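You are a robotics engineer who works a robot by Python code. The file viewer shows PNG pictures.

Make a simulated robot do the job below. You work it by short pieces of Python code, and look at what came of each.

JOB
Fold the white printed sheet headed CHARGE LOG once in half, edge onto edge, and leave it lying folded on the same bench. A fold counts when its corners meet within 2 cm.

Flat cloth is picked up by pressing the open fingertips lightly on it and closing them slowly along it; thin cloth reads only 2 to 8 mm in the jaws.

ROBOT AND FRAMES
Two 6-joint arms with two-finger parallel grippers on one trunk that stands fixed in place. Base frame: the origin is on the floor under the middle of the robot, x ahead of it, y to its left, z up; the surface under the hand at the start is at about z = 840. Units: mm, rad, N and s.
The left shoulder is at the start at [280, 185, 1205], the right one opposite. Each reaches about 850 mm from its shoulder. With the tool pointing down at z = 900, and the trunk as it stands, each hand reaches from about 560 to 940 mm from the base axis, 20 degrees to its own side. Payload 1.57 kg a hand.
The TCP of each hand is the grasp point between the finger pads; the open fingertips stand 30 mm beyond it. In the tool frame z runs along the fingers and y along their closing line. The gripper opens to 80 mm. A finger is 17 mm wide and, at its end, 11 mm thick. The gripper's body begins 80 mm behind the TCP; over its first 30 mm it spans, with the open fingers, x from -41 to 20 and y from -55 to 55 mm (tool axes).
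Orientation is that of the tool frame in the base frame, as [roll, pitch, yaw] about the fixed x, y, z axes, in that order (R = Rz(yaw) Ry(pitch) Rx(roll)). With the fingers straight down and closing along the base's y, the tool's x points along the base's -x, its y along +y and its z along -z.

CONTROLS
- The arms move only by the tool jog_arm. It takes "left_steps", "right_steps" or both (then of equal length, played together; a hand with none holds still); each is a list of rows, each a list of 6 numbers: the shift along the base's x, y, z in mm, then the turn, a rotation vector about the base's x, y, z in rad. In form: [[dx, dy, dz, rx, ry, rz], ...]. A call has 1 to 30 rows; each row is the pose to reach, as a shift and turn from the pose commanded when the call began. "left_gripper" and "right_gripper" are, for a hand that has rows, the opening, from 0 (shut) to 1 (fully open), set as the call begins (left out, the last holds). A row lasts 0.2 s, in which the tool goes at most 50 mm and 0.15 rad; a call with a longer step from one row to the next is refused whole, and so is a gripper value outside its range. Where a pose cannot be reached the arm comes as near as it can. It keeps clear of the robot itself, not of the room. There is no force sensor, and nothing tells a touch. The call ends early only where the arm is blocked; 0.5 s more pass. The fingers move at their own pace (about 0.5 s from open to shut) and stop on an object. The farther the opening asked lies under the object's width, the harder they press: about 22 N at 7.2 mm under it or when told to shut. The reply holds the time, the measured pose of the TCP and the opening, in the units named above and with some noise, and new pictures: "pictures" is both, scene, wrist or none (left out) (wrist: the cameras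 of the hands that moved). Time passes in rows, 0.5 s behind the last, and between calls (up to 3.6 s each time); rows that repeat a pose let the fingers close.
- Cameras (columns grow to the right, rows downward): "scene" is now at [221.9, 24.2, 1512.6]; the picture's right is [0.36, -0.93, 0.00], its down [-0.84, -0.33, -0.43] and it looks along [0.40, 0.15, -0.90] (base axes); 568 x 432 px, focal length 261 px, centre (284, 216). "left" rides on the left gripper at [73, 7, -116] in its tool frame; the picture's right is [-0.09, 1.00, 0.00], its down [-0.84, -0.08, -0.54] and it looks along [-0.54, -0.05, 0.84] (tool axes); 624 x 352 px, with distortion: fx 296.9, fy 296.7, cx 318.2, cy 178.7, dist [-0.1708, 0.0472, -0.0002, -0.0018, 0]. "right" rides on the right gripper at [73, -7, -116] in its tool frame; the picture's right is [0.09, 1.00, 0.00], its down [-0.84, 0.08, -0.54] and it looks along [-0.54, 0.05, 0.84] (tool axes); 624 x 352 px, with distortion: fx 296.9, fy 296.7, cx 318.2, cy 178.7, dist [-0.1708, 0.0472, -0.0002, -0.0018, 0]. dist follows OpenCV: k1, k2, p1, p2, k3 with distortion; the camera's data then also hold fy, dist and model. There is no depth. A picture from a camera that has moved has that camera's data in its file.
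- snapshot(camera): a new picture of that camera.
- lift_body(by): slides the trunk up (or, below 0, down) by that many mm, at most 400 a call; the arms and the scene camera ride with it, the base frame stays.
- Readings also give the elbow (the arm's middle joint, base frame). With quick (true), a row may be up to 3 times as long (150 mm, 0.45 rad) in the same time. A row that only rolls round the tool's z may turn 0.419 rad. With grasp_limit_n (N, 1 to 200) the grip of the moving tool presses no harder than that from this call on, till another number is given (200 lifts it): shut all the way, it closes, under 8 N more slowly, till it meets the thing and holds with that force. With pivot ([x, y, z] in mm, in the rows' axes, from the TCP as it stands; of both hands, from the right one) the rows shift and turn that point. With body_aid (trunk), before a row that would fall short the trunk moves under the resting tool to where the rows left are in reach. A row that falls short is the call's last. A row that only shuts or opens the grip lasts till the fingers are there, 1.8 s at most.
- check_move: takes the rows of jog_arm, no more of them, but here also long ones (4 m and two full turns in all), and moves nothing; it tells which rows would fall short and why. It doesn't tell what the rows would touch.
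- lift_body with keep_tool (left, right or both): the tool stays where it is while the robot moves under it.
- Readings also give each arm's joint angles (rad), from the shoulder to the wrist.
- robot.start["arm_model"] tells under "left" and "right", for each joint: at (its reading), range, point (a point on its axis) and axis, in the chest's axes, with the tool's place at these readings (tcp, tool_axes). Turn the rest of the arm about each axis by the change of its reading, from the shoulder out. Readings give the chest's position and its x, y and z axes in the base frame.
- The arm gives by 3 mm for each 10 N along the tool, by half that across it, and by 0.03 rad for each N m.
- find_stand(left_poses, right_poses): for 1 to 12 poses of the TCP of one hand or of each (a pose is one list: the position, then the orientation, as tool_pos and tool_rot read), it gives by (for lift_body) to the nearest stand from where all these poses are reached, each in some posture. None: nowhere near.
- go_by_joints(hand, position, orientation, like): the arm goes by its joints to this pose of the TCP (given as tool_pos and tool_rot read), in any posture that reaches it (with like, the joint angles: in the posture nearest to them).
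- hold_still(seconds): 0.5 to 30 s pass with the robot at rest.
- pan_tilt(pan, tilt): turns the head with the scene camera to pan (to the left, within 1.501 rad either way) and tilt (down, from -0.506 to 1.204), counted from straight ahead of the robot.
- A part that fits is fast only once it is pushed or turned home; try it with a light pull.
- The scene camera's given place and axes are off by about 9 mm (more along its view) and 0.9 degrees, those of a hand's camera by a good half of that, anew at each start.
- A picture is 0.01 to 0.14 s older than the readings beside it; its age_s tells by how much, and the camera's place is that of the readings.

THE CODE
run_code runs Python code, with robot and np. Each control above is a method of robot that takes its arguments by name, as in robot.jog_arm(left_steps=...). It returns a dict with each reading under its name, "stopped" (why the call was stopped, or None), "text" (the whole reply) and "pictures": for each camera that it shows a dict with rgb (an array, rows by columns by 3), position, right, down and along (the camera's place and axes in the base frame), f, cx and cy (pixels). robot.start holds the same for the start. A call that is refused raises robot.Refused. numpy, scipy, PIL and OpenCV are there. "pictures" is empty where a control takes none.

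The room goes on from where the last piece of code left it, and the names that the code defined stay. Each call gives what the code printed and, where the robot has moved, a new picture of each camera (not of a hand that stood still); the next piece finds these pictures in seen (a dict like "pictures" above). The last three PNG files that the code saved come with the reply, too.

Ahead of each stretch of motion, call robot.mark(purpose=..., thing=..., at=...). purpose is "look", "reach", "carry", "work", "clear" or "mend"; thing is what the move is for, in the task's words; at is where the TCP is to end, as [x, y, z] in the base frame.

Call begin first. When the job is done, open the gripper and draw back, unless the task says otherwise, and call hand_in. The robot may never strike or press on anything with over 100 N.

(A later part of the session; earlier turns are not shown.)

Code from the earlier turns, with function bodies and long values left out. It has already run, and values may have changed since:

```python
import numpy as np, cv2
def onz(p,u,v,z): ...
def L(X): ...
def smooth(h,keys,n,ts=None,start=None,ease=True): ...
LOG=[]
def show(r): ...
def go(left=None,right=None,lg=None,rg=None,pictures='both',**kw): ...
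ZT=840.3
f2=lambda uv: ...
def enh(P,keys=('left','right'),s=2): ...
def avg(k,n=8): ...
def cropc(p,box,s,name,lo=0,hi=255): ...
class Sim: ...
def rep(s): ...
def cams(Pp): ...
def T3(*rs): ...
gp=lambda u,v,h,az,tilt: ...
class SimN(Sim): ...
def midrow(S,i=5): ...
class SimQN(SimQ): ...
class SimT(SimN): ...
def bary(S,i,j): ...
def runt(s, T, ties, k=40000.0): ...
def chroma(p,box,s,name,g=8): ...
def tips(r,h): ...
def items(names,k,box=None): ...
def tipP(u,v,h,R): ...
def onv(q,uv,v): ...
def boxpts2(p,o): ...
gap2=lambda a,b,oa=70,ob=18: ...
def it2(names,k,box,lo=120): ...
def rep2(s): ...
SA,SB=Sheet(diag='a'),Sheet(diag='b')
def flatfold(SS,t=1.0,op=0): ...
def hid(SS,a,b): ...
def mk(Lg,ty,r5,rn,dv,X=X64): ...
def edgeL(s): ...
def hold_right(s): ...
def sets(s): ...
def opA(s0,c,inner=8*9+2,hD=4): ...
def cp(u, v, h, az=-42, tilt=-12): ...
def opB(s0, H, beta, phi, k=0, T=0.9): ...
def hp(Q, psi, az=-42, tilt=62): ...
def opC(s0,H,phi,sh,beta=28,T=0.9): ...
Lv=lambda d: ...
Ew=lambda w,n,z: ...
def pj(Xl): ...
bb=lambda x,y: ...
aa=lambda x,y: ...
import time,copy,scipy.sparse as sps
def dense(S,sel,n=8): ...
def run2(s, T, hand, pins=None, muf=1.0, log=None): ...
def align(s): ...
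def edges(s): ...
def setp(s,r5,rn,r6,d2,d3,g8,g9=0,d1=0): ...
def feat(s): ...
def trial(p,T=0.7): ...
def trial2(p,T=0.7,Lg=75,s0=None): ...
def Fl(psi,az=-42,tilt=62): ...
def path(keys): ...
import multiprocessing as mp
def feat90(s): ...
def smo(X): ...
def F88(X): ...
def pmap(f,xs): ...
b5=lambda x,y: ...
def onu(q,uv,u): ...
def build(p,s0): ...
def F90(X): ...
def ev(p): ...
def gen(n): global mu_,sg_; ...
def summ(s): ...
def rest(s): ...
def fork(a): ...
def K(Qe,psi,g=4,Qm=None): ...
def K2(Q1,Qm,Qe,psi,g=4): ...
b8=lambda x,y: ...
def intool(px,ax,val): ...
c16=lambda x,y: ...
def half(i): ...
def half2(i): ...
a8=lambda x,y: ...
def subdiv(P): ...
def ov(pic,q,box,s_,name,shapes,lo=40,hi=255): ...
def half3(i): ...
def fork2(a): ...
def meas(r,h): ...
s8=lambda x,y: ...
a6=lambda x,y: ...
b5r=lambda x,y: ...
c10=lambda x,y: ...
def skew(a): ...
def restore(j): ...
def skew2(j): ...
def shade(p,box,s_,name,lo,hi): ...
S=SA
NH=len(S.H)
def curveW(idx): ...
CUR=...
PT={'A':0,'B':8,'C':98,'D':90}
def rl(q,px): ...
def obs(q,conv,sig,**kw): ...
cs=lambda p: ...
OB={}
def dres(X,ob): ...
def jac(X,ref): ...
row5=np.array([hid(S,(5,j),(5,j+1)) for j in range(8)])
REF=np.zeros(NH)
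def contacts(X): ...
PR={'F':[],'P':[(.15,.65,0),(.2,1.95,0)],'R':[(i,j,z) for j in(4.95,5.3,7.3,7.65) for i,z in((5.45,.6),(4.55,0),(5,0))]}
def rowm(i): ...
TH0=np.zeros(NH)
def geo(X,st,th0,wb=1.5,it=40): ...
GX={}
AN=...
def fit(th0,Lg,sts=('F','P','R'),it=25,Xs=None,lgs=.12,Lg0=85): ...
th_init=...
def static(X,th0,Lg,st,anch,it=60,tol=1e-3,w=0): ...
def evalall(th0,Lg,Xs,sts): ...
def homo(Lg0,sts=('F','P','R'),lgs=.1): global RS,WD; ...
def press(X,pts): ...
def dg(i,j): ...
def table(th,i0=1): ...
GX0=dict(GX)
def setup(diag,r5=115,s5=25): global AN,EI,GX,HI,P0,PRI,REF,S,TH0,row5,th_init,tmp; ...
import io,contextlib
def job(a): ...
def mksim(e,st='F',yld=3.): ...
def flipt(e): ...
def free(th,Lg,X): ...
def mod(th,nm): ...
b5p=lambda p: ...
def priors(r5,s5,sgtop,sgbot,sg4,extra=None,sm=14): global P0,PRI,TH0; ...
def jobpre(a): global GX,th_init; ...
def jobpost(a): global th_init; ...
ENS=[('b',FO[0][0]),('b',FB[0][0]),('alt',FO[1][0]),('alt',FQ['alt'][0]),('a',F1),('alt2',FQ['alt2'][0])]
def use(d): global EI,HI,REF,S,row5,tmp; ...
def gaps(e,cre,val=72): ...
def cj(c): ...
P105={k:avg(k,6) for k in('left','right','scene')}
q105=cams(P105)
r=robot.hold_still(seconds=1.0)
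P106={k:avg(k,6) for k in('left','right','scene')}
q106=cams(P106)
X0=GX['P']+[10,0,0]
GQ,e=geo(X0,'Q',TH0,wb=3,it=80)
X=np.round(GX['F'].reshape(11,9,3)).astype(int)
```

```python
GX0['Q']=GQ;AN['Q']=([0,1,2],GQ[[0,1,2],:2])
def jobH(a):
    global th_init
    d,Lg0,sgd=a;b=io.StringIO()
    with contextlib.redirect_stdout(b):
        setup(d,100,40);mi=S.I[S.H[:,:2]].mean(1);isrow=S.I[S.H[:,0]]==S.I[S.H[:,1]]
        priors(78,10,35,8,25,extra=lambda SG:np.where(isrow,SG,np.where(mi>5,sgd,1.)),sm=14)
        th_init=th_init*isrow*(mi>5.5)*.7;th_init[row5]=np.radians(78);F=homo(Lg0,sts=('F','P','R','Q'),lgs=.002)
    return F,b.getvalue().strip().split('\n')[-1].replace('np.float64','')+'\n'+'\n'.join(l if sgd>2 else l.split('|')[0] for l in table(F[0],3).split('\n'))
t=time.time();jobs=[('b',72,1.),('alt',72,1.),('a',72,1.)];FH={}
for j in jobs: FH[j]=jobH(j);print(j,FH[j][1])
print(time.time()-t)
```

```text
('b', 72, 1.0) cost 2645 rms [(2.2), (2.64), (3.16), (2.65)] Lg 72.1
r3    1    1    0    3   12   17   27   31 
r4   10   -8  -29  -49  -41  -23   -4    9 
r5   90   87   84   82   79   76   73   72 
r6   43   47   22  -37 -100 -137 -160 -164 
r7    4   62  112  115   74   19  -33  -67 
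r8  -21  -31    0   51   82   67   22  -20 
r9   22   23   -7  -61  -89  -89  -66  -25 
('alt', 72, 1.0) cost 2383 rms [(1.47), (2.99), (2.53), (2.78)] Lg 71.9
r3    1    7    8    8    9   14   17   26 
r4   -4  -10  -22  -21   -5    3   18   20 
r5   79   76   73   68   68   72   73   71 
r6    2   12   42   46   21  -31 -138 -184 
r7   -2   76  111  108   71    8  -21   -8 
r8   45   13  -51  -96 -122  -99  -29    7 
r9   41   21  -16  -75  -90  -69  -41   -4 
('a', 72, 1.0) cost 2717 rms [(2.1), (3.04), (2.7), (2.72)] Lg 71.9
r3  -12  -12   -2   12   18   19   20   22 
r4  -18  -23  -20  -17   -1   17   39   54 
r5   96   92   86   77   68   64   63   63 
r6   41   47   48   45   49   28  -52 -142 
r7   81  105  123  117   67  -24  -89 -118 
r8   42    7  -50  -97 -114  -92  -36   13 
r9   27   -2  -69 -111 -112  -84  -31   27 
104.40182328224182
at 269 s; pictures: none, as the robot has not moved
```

```python
t=time.time();jobs=[('b',66,28.),('alt',66,28.),('alt2',66,28.)]
for j in jobs: FH[j]=jobH(j);print(j,FH[j][1])
print(time.time()-t)
```

```text
('b', 66, 28.0) cost 1430 rms [(1.4), (2.59), (1.56), (2.09)] Lg 66.0
r3    7    0   -2    0    2    5   24   37 |d   0   0   0   0   0   0   1   0 |c   0   0   0   0   0   0   0
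r4  -11   -4    3    8   13   16   16   19 |d   0   0   0   0   0   0   0   0 |c   0   0   0   0   0   0   0
r5   55   56   56   57   57   56   56   57 |d  14   0   3   1 -35 -13  24  19 |c   2  -5   2  13  11  13 -14
r6   16    6    0    0    5    7   -3   -8 |d -21  -2   4 -35 -16   3  12 -44 |c  11  -7   6  16  15  27 -15
r7   19   27   38   42   43   42   38   27 |d   7  21 -35 -24 -16   5 -62  -4 |c  11 -16  11  21  19  28  -5
r8  -12  -12  -14  -16  -18  -20  -13   -5 |d  28 -39 -24 -41 -10 -43   7   4 |c  14 -20  16  24  23  20  -3
r9  -33  -36  -34  -35  -31  -21  -19  -18 |d -49 -14 -65 -13 -13   5   4  29 |c  19 -26  23  25  17  19  -3
('alt', 66, 28.0) cost 2222 rms [(1.92), (3.12), (1.79), (3.07)] Lg 66.0
r3   -3    2    4   10   11   18   19   20 |d   0   0   0   1   0   0   0   0 |c   0   0   0   0   0   0   0
r4   -2   -5  -21  -20   -7   -2    3    3 |d   1   0   0   0   0   0   0   0 |c   0   0   0   0   0   0   0
r5   53   55   56   58   58   56   57   60 |d   9  10   9  -7 -27  31  60 -25 |c  -1   1   7   2   8  14 -21
r6    6    5    2    5   14   15    4    1 |d   0   9  22 -14  -5  21  22 -62 |c  -2   0   5  -4  14  44 -25
r7   32   41   44   40   33   16    5   -5 |d  24  -5   4  39 -14  10 -62   9 |c  -6  -1  -7  -5  15  45 -14
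r8  -26  -30  -34  -36  -27  -19    4   11 |d   7   3   4 -34  21   6   9 -13 |c  -9   0 -10   0  19  20  -9
r9  -11  -21  -33  -50  -54  -53  -44  -29 |d -11   7 -56  32  19  18  -9 -16 |c  -5   0 -12   0  28  11   1
('alt2', 66, 28.0) cost 2007 rms [(2.02), (2.43), (2.69), (2.13)] Lg 66.3
r3   10    9    4    4    9    9    9    9 |d   0   0  -1   0   0   0   0   0 |c   0   0   0   0   0   0   0
r4  -38  -28  -15   -2    5    7   10   17 |d  -1   0   0   0   0   0   0   0 |c   0   0   0   0   0   0   0
r5   52   52   50   48   44   43   46   47 |d -42   7  -1 -13  26  35  11  10 |c   4  -7   4  21   3 -15  -4
r6   16    4   -2    0   -4   -3  -13  -30 |d  -6 -26  -3  -5  26   5 -14  48 |c   9 -14   5  30  18 -14 -15
r7   44   45   49   38    8  -18  -58  -73 |d  -2  15 -14  -6  19 -64  20   7 |c   8 -25   4  31  19   3 -20
r8   -3  -15  -27  -47  -46  -16    1   14 |d  23  32 -32  22 -31   2  12  15 |c   0 -36   0  31   6  14 -21
r9  -36  -36  -35  -32  -25  -22  -29  -29 |d  28 -29  69 -21  24   1   6  25 |c  -4 -50  -2  33   2  22 -22
139.17168068885803
at 269 s; pictures: none, as the robot has not moved
```

```python
n=10
ls_=smooth('left',[gp(60,52,20,0,30),gp(62,50,55,0,30),gp(45,45,85,0,30)],n,ts=[0,.45,.75,1])
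rs_=smooth('right',[gp(-76,-90,62,0,9),gp(-84,-100,80,0,9)],n)
robot.mark(purpose='clear',thing="the folded sheet",at=[float(x) for x in ls_[-1][0]])
r=go(left=ls_,right=rs_,lg=60/80,pictures=None)
P107={k:avg(k,6) for k in('left','right','scene')};q107=cams(P107)
enh(P107);cropc(P107['scene'],(240,170,340,255),10,'c.png',80,255)
```

```text
t 271.7 stopped None chest [279.8, -0.7, 1272.8]
left tip [37.95 44.13 83.81] err [-1.06 -1.01 -1.18] rot err mrad [ 4.84 -0.59 -0.73] open 59.5 q [0.291, 0.983, 0.0, 2.009, 0.365, 0.66, 0.117]
right tip [ -90.18 -101.37   80.56] err [-0.24 -1.57  0.57] rot err mrad [ 6.51 -2.08 -0.96] open 52.1 q [-0.639, 0.902, 0.0, 2.039, -0.031, 0.356, -0.084]
at 272 s; pictures: scene, right, left, left.png, right.png, c.png
```

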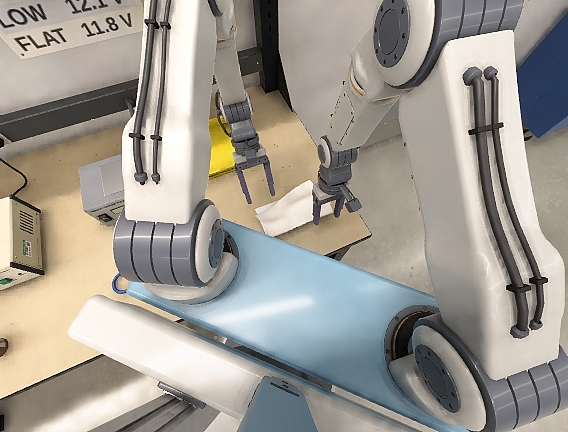

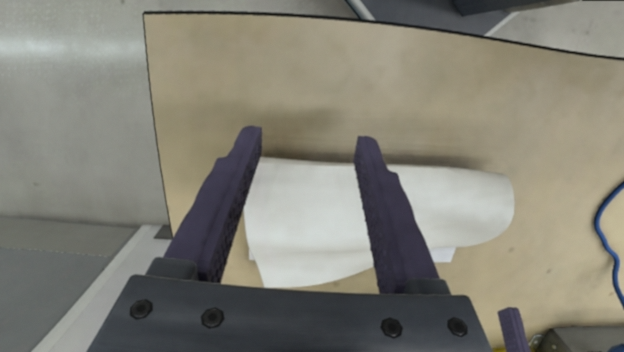

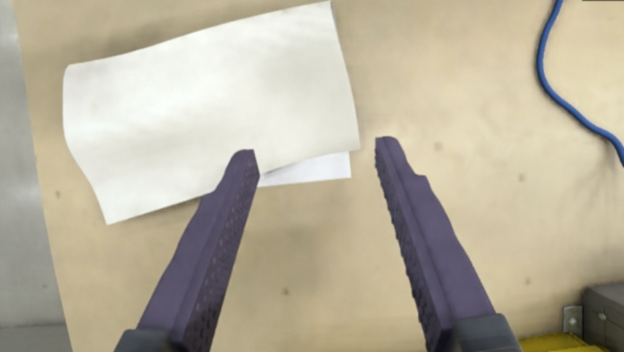

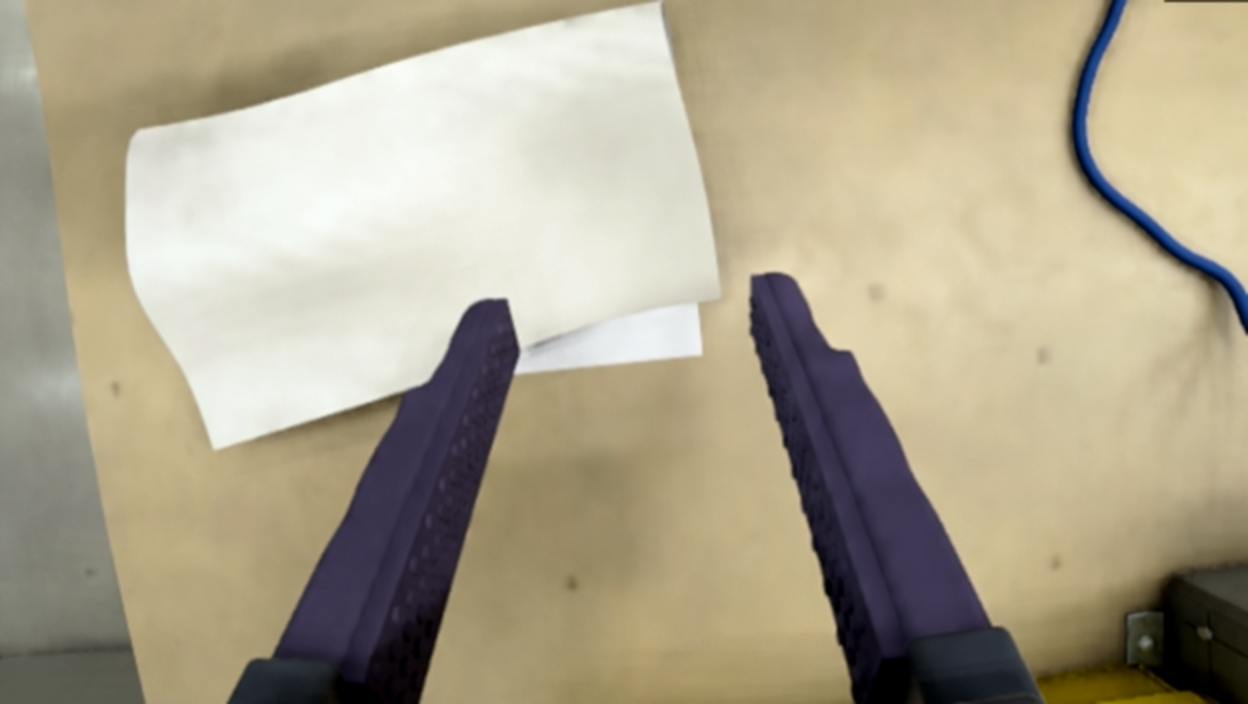

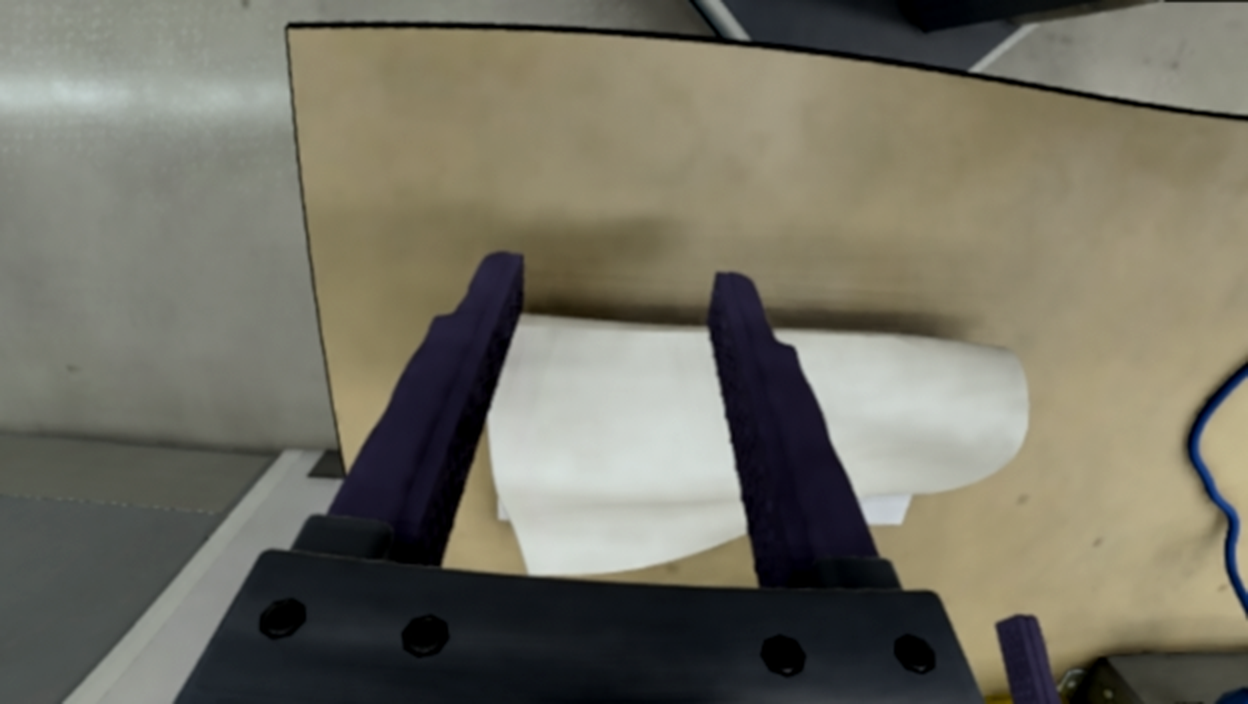

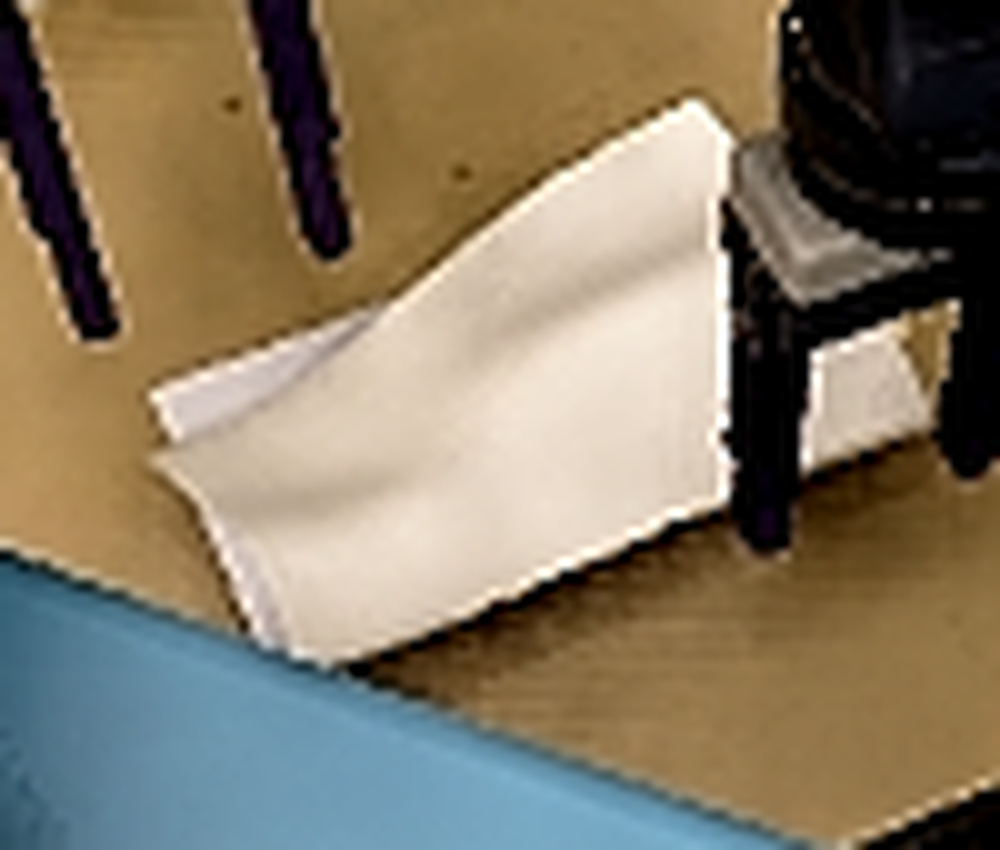

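```python
import inspect
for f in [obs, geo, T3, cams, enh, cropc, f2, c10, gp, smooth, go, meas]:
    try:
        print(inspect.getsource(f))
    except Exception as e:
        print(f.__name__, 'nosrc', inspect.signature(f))
print([k for k in OB.keys()])
```

```text
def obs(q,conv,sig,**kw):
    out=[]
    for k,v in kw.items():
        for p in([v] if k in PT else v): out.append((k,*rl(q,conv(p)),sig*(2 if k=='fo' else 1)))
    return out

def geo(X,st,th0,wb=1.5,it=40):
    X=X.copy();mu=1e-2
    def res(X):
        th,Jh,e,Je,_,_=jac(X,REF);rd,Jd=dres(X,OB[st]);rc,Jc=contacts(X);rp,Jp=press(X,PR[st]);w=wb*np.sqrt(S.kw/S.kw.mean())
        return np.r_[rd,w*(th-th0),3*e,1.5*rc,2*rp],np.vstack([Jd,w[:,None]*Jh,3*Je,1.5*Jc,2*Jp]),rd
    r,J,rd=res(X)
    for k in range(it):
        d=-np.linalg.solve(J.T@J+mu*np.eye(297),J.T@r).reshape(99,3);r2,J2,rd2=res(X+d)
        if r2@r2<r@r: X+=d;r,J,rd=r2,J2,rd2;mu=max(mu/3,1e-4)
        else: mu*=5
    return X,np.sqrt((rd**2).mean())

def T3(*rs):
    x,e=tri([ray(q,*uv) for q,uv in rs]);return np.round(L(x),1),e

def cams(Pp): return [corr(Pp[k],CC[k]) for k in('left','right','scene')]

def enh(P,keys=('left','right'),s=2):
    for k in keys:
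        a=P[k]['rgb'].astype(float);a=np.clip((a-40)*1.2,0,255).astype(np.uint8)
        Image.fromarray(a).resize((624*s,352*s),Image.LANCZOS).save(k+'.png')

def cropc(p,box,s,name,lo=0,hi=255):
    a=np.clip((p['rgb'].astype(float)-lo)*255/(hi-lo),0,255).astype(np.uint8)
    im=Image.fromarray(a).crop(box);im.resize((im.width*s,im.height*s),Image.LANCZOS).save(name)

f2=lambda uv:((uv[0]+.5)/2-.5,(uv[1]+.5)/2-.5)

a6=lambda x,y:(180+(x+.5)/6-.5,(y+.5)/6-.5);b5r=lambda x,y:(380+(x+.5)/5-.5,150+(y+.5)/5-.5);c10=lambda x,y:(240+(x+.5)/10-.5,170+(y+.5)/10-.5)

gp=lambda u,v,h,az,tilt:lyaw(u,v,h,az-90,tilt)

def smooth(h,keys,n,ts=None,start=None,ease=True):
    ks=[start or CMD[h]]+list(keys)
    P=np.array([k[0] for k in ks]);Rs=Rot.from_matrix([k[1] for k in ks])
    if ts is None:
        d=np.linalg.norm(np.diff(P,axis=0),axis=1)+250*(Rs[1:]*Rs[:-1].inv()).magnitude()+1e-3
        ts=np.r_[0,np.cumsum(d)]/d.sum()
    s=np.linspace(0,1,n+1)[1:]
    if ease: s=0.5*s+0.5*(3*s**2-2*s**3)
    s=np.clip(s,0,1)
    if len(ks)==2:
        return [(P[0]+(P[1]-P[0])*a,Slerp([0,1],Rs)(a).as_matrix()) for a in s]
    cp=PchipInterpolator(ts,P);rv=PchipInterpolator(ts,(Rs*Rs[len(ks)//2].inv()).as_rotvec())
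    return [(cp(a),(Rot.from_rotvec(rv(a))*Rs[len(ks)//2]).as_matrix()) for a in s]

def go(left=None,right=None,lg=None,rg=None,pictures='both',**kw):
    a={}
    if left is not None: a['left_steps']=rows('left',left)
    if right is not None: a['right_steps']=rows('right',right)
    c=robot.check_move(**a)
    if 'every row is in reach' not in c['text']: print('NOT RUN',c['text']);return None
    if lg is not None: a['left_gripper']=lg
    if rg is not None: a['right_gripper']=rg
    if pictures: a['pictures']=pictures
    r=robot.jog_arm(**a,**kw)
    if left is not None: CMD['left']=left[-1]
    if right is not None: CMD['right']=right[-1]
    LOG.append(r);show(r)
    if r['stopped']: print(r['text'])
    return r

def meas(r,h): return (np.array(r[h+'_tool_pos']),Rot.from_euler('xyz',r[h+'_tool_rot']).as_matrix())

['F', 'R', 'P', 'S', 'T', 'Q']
at 272 s; pictures: none, as the robot has not moved
```

```python
ql,qr,qs=q107
print('A',T3((ql,f2((702,354))),(qr,f2((902,524))),(qs,c10(150,397))))
print('A lr',T3((ql,f2((702,354))),(qr,f2((902,524)))))
print('D',T3((ql,f2((720,298))),(qr,f2((940,491))),(qs,c10(148,460))))
print('D ls',T3((ql,f2((720,298))),(qs,c10(148,460))))
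print('C',T3((ql,f2((215,450))),(qr,f2((527,574))),(qs,c10(693,98))))
print('C lr',T3((ql,f2((215,450))),(qr,f2((527,574)))))
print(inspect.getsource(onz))
print('B',L(onz(qr,f2((498,519)),ZT)) if True else 0)
enh(P107); cropc(P107['scene'],(240,170,340,255),10,'scene.png')
```

```text
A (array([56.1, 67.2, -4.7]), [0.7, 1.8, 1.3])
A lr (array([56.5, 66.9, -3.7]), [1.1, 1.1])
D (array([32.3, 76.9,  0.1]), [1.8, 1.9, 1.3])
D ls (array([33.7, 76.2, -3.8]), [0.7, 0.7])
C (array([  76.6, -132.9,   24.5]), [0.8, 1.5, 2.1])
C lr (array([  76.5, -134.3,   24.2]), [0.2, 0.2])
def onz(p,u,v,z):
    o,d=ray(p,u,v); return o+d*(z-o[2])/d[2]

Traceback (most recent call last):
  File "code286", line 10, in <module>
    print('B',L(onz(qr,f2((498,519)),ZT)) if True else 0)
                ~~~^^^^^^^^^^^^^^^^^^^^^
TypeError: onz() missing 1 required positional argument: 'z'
at 272 s; pictures: none, as the robot has not moved
```

```python
print('B',L(onz(qr,*f2((498,519)),ZT)), L(onz(qr,*f2((498,519)),ZT-3)))
print('A',L(onz(qr,*f2((902,524)),ZT)),L(onz(ql,*f2((702,354)),ZT)),L(onz(qs,*c10(150,397),ZT)))
print('D',L(onz(qr,*f2((940,491)),ZT)),L(onz(ql,*f2((720,298)),ZT)),L(onz(qs,*c10(148,460),ZT)))
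enh(P107); cropc(P107['scene'],(240,170,340,255),10,'scene.png')
```

```text
B [  63.6  -152.66    0.  ] [  66.13 -153.24   -3.  ]
A [54.26 63.47  0.  ] [55.62 67.53  0.  ] [52.3  67.84  0.  ]
D [31.52 78.71  0.  ] [34.06 76.59  0.  ] [31.63 75.79  0.  ]
at 272 s; pictures: left.png, right.png, scene.png
```

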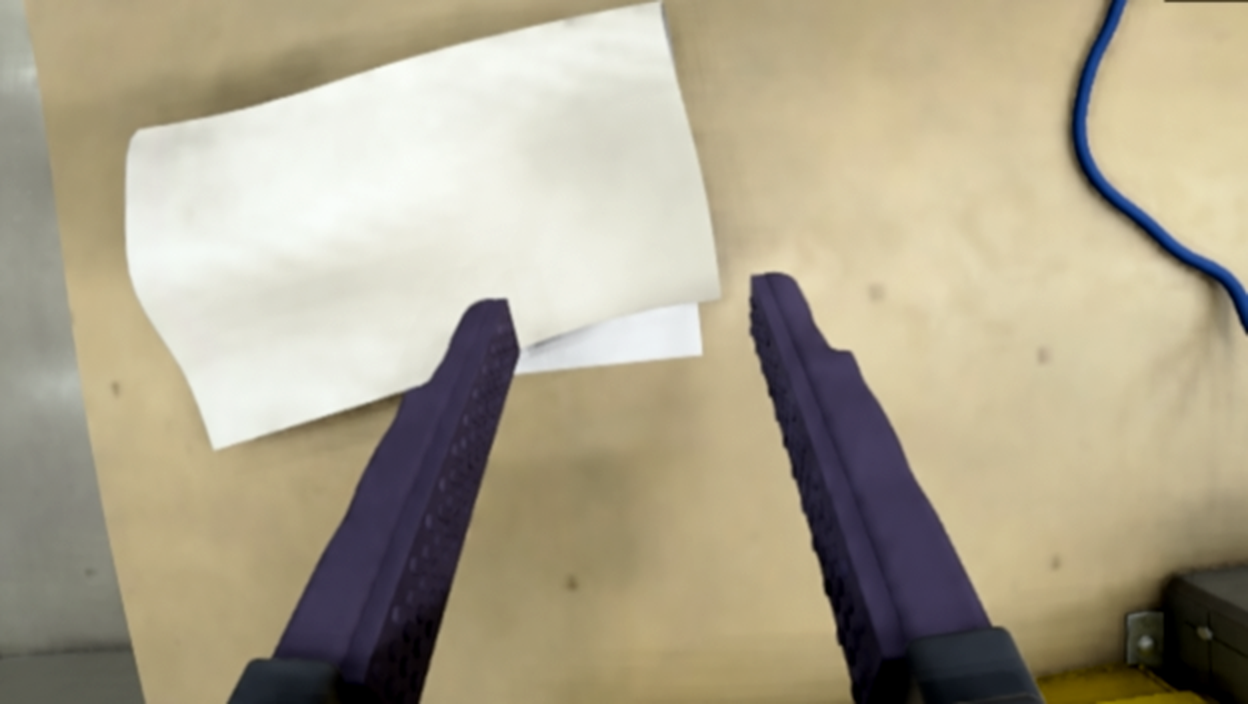

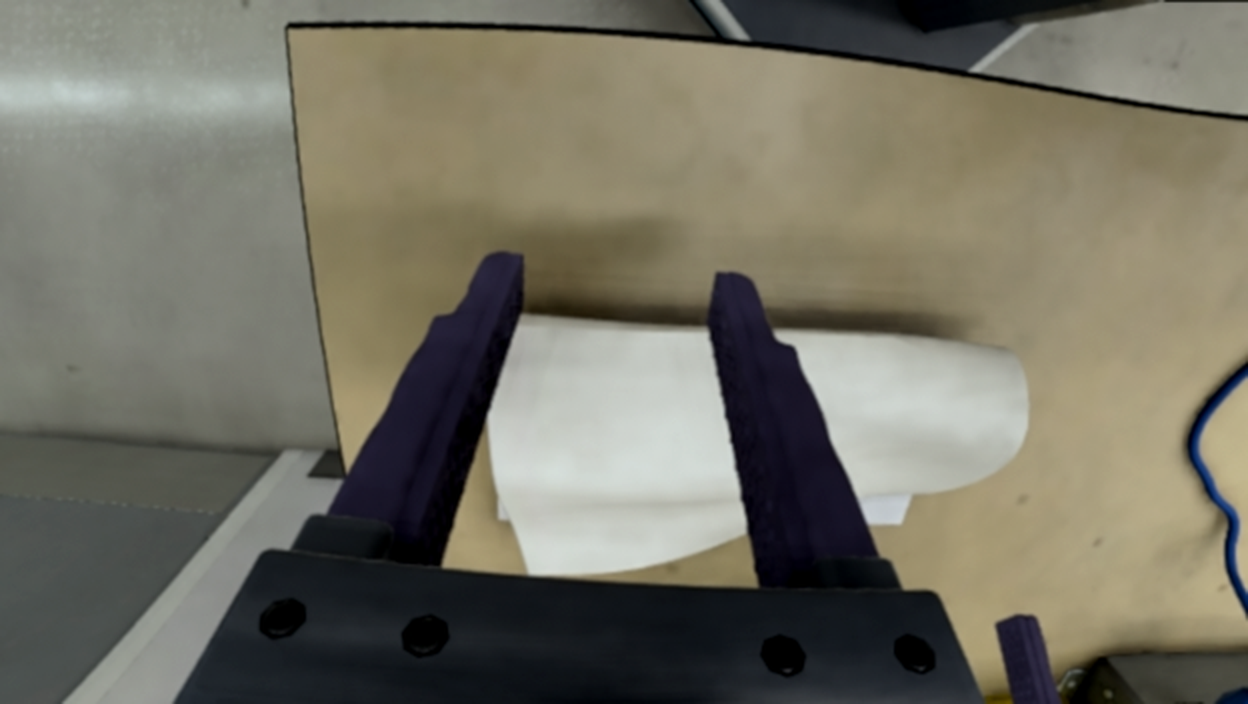

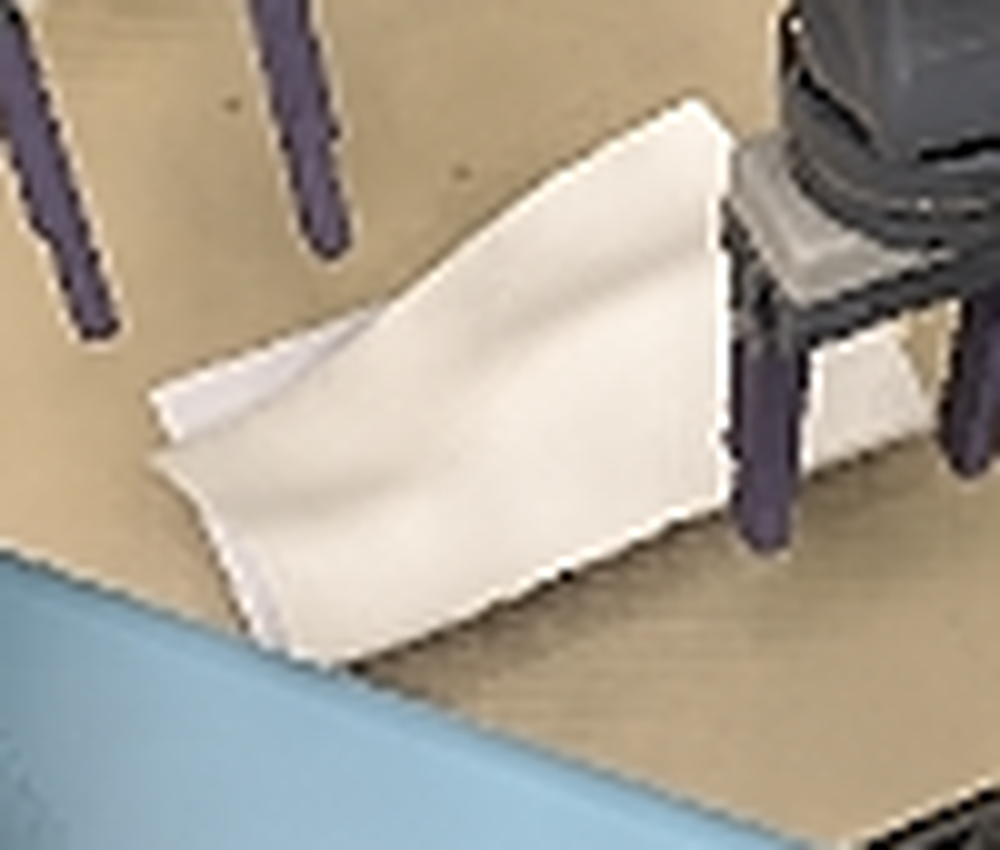

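```python
import linecache
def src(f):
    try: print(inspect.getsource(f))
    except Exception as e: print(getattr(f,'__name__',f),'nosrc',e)
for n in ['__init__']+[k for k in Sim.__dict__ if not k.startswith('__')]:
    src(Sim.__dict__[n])
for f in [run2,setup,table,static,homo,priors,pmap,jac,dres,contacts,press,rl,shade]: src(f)
print(type(ENS),len(ENS),type(FH),len(FH))
```

```text
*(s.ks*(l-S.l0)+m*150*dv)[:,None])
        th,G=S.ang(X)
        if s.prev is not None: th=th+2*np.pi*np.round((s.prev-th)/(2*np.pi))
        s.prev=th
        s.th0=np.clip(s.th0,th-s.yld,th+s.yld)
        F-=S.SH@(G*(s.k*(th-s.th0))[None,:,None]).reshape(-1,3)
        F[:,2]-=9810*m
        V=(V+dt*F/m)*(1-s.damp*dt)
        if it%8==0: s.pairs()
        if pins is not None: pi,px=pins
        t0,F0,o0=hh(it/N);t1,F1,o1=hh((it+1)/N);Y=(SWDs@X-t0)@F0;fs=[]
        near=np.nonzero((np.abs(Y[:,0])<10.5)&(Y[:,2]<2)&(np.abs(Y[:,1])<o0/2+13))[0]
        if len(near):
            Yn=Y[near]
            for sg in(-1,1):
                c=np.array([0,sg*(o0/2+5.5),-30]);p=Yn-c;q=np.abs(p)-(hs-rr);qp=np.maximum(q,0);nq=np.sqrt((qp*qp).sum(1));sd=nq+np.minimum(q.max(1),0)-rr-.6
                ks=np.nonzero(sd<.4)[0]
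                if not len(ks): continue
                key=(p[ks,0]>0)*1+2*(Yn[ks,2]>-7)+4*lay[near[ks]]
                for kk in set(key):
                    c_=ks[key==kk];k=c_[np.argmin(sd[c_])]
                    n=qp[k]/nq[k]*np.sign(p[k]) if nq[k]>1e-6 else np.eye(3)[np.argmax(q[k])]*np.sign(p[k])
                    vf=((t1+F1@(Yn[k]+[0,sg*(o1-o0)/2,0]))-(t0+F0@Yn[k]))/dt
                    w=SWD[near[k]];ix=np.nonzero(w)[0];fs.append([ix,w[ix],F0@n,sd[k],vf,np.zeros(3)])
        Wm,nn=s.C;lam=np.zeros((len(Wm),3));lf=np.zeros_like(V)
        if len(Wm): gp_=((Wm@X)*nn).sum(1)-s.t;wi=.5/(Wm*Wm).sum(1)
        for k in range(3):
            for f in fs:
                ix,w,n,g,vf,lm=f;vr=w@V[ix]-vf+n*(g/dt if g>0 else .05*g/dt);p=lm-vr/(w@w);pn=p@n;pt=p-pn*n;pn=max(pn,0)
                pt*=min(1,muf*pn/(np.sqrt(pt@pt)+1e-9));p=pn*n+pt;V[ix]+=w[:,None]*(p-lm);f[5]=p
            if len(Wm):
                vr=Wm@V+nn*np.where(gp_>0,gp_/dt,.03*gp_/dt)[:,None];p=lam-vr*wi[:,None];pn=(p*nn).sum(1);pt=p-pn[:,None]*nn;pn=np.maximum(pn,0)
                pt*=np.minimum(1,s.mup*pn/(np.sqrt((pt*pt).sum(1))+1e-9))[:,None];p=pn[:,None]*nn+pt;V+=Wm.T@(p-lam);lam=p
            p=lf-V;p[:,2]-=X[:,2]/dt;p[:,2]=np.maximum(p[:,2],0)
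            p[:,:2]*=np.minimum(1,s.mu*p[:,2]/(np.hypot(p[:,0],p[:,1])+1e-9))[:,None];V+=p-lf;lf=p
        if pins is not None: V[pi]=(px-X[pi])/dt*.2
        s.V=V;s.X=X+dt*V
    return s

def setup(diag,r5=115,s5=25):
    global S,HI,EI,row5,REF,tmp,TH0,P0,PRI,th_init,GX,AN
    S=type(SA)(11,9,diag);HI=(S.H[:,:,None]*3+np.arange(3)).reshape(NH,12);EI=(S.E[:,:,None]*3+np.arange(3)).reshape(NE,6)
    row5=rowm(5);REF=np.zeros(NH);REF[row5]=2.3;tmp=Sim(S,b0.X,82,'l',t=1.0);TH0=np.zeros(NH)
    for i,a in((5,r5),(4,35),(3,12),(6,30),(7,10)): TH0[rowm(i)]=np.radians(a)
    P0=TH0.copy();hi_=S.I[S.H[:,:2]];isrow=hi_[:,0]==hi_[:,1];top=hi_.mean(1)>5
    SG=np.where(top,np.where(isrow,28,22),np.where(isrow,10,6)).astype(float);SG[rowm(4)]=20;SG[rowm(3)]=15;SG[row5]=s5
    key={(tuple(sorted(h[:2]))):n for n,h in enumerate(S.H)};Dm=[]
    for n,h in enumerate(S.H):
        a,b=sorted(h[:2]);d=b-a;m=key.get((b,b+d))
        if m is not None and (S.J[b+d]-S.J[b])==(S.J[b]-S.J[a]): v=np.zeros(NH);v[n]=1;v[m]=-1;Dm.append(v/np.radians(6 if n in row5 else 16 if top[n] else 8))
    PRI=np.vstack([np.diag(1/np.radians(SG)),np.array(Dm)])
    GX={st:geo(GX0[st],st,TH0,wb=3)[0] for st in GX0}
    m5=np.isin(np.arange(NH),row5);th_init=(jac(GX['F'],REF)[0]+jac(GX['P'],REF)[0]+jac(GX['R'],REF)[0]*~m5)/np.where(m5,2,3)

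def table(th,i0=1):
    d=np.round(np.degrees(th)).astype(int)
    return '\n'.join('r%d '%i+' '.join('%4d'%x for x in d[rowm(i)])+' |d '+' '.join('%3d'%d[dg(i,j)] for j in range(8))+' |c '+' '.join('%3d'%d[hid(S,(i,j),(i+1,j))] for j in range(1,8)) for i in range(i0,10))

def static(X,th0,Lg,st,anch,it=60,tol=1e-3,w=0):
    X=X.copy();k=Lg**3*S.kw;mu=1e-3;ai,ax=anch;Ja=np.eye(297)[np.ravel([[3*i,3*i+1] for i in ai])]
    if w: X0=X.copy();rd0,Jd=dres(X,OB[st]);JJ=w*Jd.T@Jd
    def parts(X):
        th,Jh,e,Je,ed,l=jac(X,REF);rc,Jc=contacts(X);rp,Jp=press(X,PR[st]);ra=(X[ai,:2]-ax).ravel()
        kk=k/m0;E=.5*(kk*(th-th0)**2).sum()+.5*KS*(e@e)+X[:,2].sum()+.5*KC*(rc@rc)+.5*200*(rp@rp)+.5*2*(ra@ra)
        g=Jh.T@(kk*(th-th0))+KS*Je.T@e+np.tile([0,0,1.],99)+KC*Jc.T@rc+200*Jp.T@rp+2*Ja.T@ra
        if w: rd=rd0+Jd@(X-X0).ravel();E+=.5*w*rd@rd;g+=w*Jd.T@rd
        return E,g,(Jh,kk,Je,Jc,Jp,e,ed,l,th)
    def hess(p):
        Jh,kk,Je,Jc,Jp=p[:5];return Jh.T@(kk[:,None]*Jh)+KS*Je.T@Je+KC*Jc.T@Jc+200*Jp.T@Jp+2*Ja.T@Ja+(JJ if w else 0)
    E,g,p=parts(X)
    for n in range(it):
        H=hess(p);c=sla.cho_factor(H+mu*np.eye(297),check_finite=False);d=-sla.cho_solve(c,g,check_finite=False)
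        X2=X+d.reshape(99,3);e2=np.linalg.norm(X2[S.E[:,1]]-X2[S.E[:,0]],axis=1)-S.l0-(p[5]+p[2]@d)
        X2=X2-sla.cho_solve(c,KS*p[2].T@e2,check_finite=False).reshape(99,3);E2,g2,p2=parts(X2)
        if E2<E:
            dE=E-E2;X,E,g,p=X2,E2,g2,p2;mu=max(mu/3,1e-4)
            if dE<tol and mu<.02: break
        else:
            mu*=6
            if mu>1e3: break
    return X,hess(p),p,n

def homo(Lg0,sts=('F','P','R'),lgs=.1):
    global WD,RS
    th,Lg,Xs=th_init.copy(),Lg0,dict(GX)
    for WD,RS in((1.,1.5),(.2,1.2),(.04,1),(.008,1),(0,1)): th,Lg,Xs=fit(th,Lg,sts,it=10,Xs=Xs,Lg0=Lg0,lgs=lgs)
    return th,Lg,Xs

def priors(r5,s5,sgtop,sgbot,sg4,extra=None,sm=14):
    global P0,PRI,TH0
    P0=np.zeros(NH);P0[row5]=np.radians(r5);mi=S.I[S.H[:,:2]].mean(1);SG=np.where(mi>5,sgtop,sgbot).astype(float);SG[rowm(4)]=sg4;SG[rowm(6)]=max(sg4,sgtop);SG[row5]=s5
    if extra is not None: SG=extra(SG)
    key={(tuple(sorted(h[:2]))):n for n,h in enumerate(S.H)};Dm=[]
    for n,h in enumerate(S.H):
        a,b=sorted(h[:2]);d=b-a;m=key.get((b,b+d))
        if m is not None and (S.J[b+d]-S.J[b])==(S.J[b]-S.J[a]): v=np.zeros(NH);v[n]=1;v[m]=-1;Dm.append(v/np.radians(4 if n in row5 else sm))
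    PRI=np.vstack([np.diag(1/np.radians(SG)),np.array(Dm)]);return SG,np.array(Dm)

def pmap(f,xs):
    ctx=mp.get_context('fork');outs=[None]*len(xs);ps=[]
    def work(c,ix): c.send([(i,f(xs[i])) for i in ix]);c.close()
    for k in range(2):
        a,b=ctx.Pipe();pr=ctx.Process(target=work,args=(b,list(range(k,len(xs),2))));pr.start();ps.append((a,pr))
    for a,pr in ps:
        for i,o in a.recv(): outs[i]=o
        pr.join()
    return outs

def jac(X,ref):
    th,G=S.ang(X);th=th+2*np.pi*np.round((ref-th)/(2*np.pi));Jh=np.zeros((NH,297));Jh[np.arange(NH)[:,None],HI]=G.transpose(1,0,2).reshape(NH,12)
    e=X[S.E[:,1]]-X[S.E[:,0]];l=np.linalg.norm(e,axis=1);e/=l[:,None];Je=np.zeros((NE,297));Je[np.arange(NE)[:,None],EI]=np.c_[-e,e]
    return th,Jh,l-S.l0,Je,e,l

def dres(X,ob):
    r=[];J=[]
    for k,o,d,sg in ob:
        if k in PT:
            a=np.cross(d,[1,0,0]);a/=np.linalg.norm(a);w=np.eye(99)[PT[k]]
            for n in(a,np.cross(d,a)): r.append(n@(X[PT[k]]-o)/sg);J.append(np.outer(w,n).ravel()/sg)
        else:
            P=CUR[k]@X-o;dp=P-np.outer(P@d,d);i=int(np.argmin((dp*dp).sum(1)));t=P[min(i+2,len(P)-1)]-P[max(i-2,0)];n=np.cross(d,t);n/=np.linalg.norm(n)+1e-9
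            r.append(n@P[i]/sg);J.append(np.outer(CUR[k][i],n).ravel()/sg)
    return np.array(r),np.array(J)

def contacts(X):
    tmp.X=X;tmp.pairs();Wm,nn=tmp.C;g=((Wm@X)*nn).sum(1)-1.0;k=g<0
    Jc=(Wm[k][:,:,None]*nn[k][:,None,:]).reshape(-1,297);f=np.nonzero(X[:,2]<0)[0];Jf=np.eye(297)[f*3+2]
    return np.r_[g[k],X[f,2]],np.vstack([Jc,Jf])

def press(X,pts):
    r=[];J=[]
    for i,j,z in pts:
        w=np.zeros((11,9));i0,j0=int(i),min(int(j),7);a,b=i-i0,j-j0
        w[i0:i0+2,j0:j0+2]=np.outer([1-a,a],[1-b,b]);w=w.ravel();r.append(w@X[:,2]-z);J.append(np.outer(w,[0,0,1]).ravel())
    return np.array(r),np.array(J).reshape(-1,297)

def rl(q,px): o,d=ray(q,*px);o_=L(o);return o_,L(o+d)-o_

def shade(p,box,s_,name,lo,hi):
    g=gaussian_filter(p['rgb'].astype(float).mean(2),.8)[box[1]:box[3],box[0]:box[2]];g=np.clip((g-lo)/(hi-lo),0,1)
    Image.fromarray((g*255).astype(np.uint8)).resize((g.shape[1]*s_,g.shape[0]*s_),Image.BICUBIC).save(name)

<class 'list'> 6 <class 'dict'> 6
at 272 s; pictures: none, as the robot has not moved
```

```python
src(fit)
for e in ENS: print(type(e), [ (type(x).__name__, getattr(x,'shape',x if np.isscalar(x) else '')) for x in (e if isinstance(e,(list,tuple)) else [e])])
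for k,v in FH.items(): print(k,[ (type(x).__name__, getattr(x,'shape',x if np.isscalar(x) else '')) for x in v])
print(PT, list(CUR.keys()), PR)
print(table(ENS[0][1]) if isinstance(ENS[0],(list,tuple)) and getattr(ENS[0][1],'shape',None)==(NH,) else '')
import os;print(os.cpu_count())
import shutil;print(shutil.which('gcc'),shutil.which('cc'),shutil.which('g++'))
```

```text
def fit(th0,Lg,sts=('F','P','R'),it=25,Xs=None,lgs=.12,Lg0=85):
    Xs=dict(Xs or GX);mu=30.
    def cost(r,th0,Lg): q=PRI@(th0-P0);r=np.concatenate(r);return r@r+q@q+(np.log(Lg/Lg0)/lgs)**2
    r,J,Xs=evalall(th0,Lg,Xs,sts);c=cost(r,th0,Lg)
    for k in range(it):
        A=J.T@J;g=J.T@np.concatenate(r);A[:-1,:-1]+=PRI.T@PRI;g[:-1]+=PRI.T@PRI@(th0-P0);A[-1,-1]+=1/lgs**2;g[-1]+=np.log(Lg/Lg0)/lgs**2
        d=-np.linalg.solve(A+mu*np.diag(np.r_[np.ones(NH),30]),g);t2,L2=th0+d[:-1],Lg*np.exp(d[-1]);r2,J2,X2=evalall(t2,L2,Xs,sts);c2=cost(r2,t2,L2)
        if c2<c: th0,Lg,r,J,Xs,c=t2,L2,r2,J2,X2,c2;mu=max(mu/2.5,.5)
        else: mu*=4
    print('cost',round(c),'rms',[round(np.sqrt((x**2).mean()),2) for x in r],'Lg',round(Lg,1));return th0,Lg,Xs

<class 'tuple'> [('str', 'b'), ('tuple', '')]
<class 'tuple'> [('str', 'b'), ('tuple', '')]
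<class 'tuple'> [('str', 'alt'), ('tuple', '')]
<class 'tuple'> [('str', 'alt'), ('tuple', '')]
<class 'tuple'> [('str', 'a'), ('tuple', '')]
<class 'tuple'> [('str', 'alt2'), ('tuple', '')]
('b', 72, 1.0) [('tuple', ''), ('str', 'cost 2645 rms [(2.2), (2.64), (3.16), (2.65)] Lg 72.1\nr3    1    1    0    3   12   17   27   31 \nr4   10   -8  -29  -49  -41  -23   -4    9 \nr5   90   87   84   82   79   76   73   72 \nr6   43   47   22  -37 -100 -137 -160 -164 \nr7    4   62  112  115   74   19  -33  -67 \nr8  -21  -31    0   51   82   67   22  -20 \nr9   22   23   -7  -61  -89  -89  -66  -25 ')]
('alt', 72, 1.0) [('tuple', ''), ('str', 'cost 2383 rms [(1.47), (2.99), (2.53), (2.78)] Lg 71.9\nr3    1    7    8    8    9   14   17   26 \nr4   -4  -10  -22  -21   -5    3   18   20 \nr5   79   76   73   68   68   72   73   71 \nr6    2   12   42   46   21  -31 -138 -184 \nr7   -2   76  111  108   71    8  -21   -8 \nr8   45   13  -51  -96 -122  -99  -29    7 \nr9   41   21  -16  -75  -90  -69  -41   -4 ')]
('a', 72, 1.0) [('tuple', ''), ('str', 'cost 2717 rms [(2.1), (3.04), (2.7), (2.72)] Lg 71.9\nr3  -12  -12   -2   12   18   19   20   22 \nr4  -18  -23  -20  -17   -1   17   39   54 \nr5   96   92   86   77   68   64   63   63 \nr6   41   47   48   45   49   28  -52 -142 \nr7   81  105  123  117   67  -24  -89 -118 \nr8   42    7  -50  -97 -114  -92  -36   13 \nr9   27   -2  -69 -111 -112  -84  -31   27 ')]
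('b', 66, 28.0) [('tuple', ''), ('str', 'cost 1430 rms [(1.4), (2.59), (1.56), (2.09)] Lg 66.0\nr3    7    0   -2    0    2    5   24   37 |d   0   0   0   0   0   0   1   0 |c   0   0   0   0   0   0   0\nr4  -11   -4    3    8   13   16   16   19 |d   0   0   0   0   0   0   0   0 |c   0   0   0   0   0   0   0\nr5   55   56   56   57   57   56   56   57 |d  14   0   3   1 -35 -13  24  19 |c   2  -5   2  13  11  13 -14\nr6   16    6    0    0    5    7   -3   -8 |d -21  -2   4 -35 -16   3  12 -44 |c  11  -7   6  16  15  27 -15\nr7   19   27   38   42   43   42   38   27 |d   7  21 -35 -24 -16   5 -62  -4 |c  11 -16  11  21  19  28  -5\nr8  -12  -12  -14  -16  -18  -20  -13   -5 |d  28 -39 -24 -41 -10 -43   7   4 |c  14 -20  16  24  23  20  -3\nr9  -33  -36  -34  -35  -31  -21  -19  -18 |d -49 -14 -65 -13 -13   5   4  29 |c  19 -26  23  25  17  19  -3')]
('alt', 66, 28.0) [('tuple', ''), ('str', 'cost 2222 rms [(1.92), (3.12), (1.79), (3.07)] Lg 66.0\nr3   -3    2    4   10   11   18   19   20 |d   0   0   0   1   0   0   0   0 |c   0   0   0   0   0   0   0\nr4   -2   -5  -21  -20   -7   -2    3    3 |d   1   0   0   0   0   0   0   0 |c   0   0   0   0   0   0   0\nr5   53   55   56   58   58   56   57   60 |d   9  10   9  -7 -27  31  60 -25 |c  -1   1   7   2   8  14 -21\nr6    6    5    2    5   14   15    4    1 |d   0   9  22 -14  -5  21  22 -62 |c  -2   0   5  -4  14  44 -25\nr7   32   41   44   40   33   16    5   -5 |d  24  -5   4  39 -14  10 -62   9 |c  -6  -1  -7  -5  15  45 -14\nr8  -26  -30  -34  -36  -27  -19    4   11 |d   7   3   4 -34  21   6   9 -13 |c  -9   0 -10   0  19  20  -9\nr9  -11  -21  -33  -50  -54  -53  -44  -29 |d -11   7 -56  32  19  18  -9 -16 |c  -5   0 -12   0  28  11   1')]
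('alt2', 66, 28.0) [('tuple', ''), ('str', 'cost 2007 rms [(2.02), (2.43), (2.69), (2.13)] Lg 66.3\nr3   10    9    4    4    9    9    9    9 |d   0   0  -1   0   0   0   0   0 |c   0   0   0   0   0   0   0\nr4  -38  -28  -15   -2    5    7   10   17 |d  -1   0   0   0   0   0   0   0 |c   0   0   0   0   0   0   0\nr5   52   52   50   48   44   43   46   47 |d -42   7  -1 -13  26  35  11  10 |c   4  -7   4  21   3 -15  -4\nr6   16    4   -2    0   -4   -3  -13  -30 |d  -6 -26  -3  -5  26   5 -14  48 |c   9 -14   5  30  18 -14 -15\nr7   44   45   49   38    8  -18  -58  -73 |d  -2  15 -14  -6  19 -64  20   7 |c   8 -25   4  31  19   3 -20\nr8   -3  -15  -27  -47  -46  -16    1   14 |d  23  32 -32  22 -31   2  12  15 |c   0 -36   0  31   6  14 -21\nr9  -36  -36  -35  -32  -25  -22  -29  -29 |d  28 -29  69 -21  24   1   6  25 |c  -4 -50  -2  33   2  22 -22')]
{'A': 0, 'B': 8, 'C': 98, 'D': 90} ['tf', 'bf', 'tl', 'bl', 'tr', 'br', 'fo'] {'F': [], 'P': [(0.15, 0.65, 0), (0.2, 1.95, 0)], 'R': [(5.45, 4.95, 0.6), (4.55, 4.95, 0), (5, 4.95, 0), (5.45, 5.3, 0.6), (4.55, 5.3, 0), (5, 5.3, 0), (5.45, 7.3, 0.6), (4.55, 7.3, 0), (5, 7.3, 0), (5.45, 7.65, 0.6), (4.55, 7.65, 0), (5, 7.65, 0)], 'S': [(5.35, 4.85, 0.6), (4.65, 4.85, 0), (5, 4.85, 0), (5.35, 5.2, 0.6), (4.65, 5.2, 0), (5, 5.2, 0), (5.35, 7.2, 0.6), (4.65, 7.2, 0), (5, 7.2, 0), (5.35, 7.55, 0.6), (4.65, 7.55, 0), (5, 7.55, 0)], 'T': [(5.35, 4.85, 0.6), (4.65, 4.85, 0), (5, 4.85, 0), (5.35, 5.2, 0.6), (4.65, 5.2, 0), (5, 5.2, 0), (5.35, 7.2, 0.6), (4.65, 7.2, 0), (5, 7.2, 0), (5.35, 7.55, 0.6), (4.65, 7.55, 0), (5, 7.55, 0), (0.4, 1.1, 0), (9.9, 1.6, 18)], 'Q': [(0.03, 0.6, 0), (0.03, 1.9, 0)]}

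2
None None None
at 272 s; pictures: none, as the robot has not moved
```

```python
import time
print([ (e[0],len(e[1]),[getattr(x,'shape',type(x).__name__ if not np.isscalar(x) else x) for x in e[1]]) for e in ENS])
def gaps(X):
    a=X[90]-X[0];c=X[98]-X[8];return 'D-A %s %.0f  C-B %s %.0f hmax %.0f'%(np.round(a),np.linalg.norm(a),np.round(c),np.linalg.norm(c),X[:,2].max())
SURF={d:type(SA)(11,9,d) for d in('a','b','alt','alt2')}
def fliptest(n):
    diag,(th,Lg,Xs)=ENS[n][0],ENS[n][1][:3];S_=SURF[diag];out=[]
    for st in('F','Q'):
        s=Sim(S_,Xs[st],Lg,'l',t=1.0);s.th0=th.copy();s.prev=None
        s.run(1.2);out.append(st+' free '+gaps(s.X))
    X=s.X.copy();X[:,2]=X[:,2].max()-X[:,2]+1;X[:,1]*=-1
    s=Sim(S_,X,Lg,'l',t=1.0);s.th0=th.copy();s.run(2.0);out.append('flip '+gaps(s.X))
    return '\n'.join(out),s.X
t=time.time();RS_=pmap(fliptest,list(range(6)));print(time.time()-t)
for n,r in enumerate(RS_): print(n,ENS[n][0]);print(r[0])
```

```text
[('b', 3, [(222,), (), 'dict']), ('b', 3, [(222,), (), 'dict']), ('alt', 3, [(222,), (), 'dict']), ('alt', 3, [(222,), (), 'dict']), ('a', 3, [(222,), (), 'dict']), ('alt2', 3, [(222,), (), 'dict'])]
Process ForkProcess-39:
Traceback (most recent call last):
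  File "code213", line 19, in work
    def work(c,ix): c.send([(i,f(xs[i])) for i in ix]);c.close()
                               ~^^^^^^^
  File "code291", line 10, in fliptest
    s=Sim(S_,Xs[st],Lg,'l',t=1.0);s.th0=th.copy();s.prev=None
             ~~^^^^
KeyError: 'Q'
Traceback (most recent call last):
  File "code291", line 15, in <module>
    t=time.time();RS_=pmap(fliptest,list(range(6)));print(time.time()-t)
                      ~~~~^^^^^^^^^^^^^^^^^^^^^^^^^
  File "code213", line 23, in pmap
    for i,o in a.recv(): outs[i]=o
               ~~~~~~^^
EOFError
at 272 s; pictures: none, as the robot has not moved
```

```python
def pmap(f,xs):
    import traceback
    ctx=mp.get_context('fork');outs=[None]*len(xs);ps=[]
    def work(c,ix):
        o=[]
        for i in ix:
            try: o.append((i,f(xs[i])))
            except Exception: o.append((i,('ERR '+traceback.format_exc()[-400:],None)))
        c.send(o);c.close()
    for k in range(2):
        a,b=ctx.Pipe();pr=ctx.Process(target=work,args=(b,list(range(k,len(xs),2))));pr.start();ps.append((a,pr))
    for a,pr in ps:
        for i,o in a.recv(): outs[i]=o
        pr.join()
    return outs
print([list(e[1][2].keys()) for e in ENS], list(GX0.keys()))
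OB['U']=obs(ql,f2,1.,A=(702,354),C=(215,450),D=(720,298),
   tf=[(300,421),(380,396),(560,335),(620,317),(670,306)],bf=[(560,369),(640,361)],
   tl=[(710,240),(697,170),(680,90),(668,35)],bl=[(699,325)],tr=[(195,400),(178,357),(150,315),(130,272),(125,220),(127,165)])+\
 obs(qr,f2,1.2,C=(527,574),B=(498,519),A=(902,524),tr=[(517,540),(505,510),(494,470),(487,430),(495,380)],tf=[(600,572),(660,561),(720,545),(880,495)],tl=[(1027,410),(1018,450),(985,477)],bf=[(885,525)])+\
 obs(qs,c10,1.5,A=(150,397),D=(148,460),C=(693,98),tf=[(220,427),(300,385),(380,315),(450,250),(520,195),(600,145)],bf=[(250,352),(340,315)],tl=[(195,495),(225,545),(265,600),(295,650)],bl=[(225,570),(255,640)])
PR['U']=[]
setup('b');
X0=GQ.copy() if hasattr(GQ,'shape') else None
print(type(GQ))
X0[:,1]-=17;X0[:,0]-=3
GU,e=geo(X0,'U',TH0,wb=3,it=80);print(e,gaps(GU))
print(np.round(GU.reshape(11,9,3)[:,0]).astype(int).tolist());print(np.round(GU.reshape(11,9,3)[:,4]).astype(int).tolist());print(np.round(GU.reshape(11,9,3)[:,8]).astype(int).tolist())
print(table(jac(GU,REF)[0]))
```

```text
[['F', 'P', 'R'], ['F', 'P', 'R'], ['F', 'P', 'R'], ['F', 'P', 'R'], ['F', 'P', 'R'], ['F', 'P', 'R']] ['F', 'P', 'R', 'Q']
Traceback (most recent call last):
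  File "code292", line 22, in <module>
    obs(qs,c10,1.5,A=(150,397),D=(148,460),C=(693,98),tf=[(220,427),(300,385),(380,315),(450,250),(520,195),(600,145)],bf=[(250,352),(340,315)],tl=[(195,495),(225,545),(265,600),(295,650)],bl=[(225,570),(255,640)])
    ~~~^^^^^^^^^^^^^^^^^^^^^^^^^^^^^^^^^^^^^^^^^^^^^^^^^^^^^^^^^^^^^^^^^^^^^^^^^^^^^^^^^^^^^^^^^^^^^^^^^^^^^^^^^^^^^^^^^^^^^^^^^^^^^^^^^^^^^^^^^^^^^^^^^^^^^^^^^^^^^^^^^^^^^^^^^^^^^^^^^^^^^^^^^^^^^^^^^^^^^^^^^^^^^^^
  File "code263", line 16, in obs
    for p in([v] if k in PT else v): out.append((k,*rl(q,conv(p)),sig*(2 if k=='fo' else 1)))
                                                         ~~~~^^^
TypeError: <lambda>() missing 1 required positional argument: 'y'
at 272 s; pictures: none, as the robot has not moved
```

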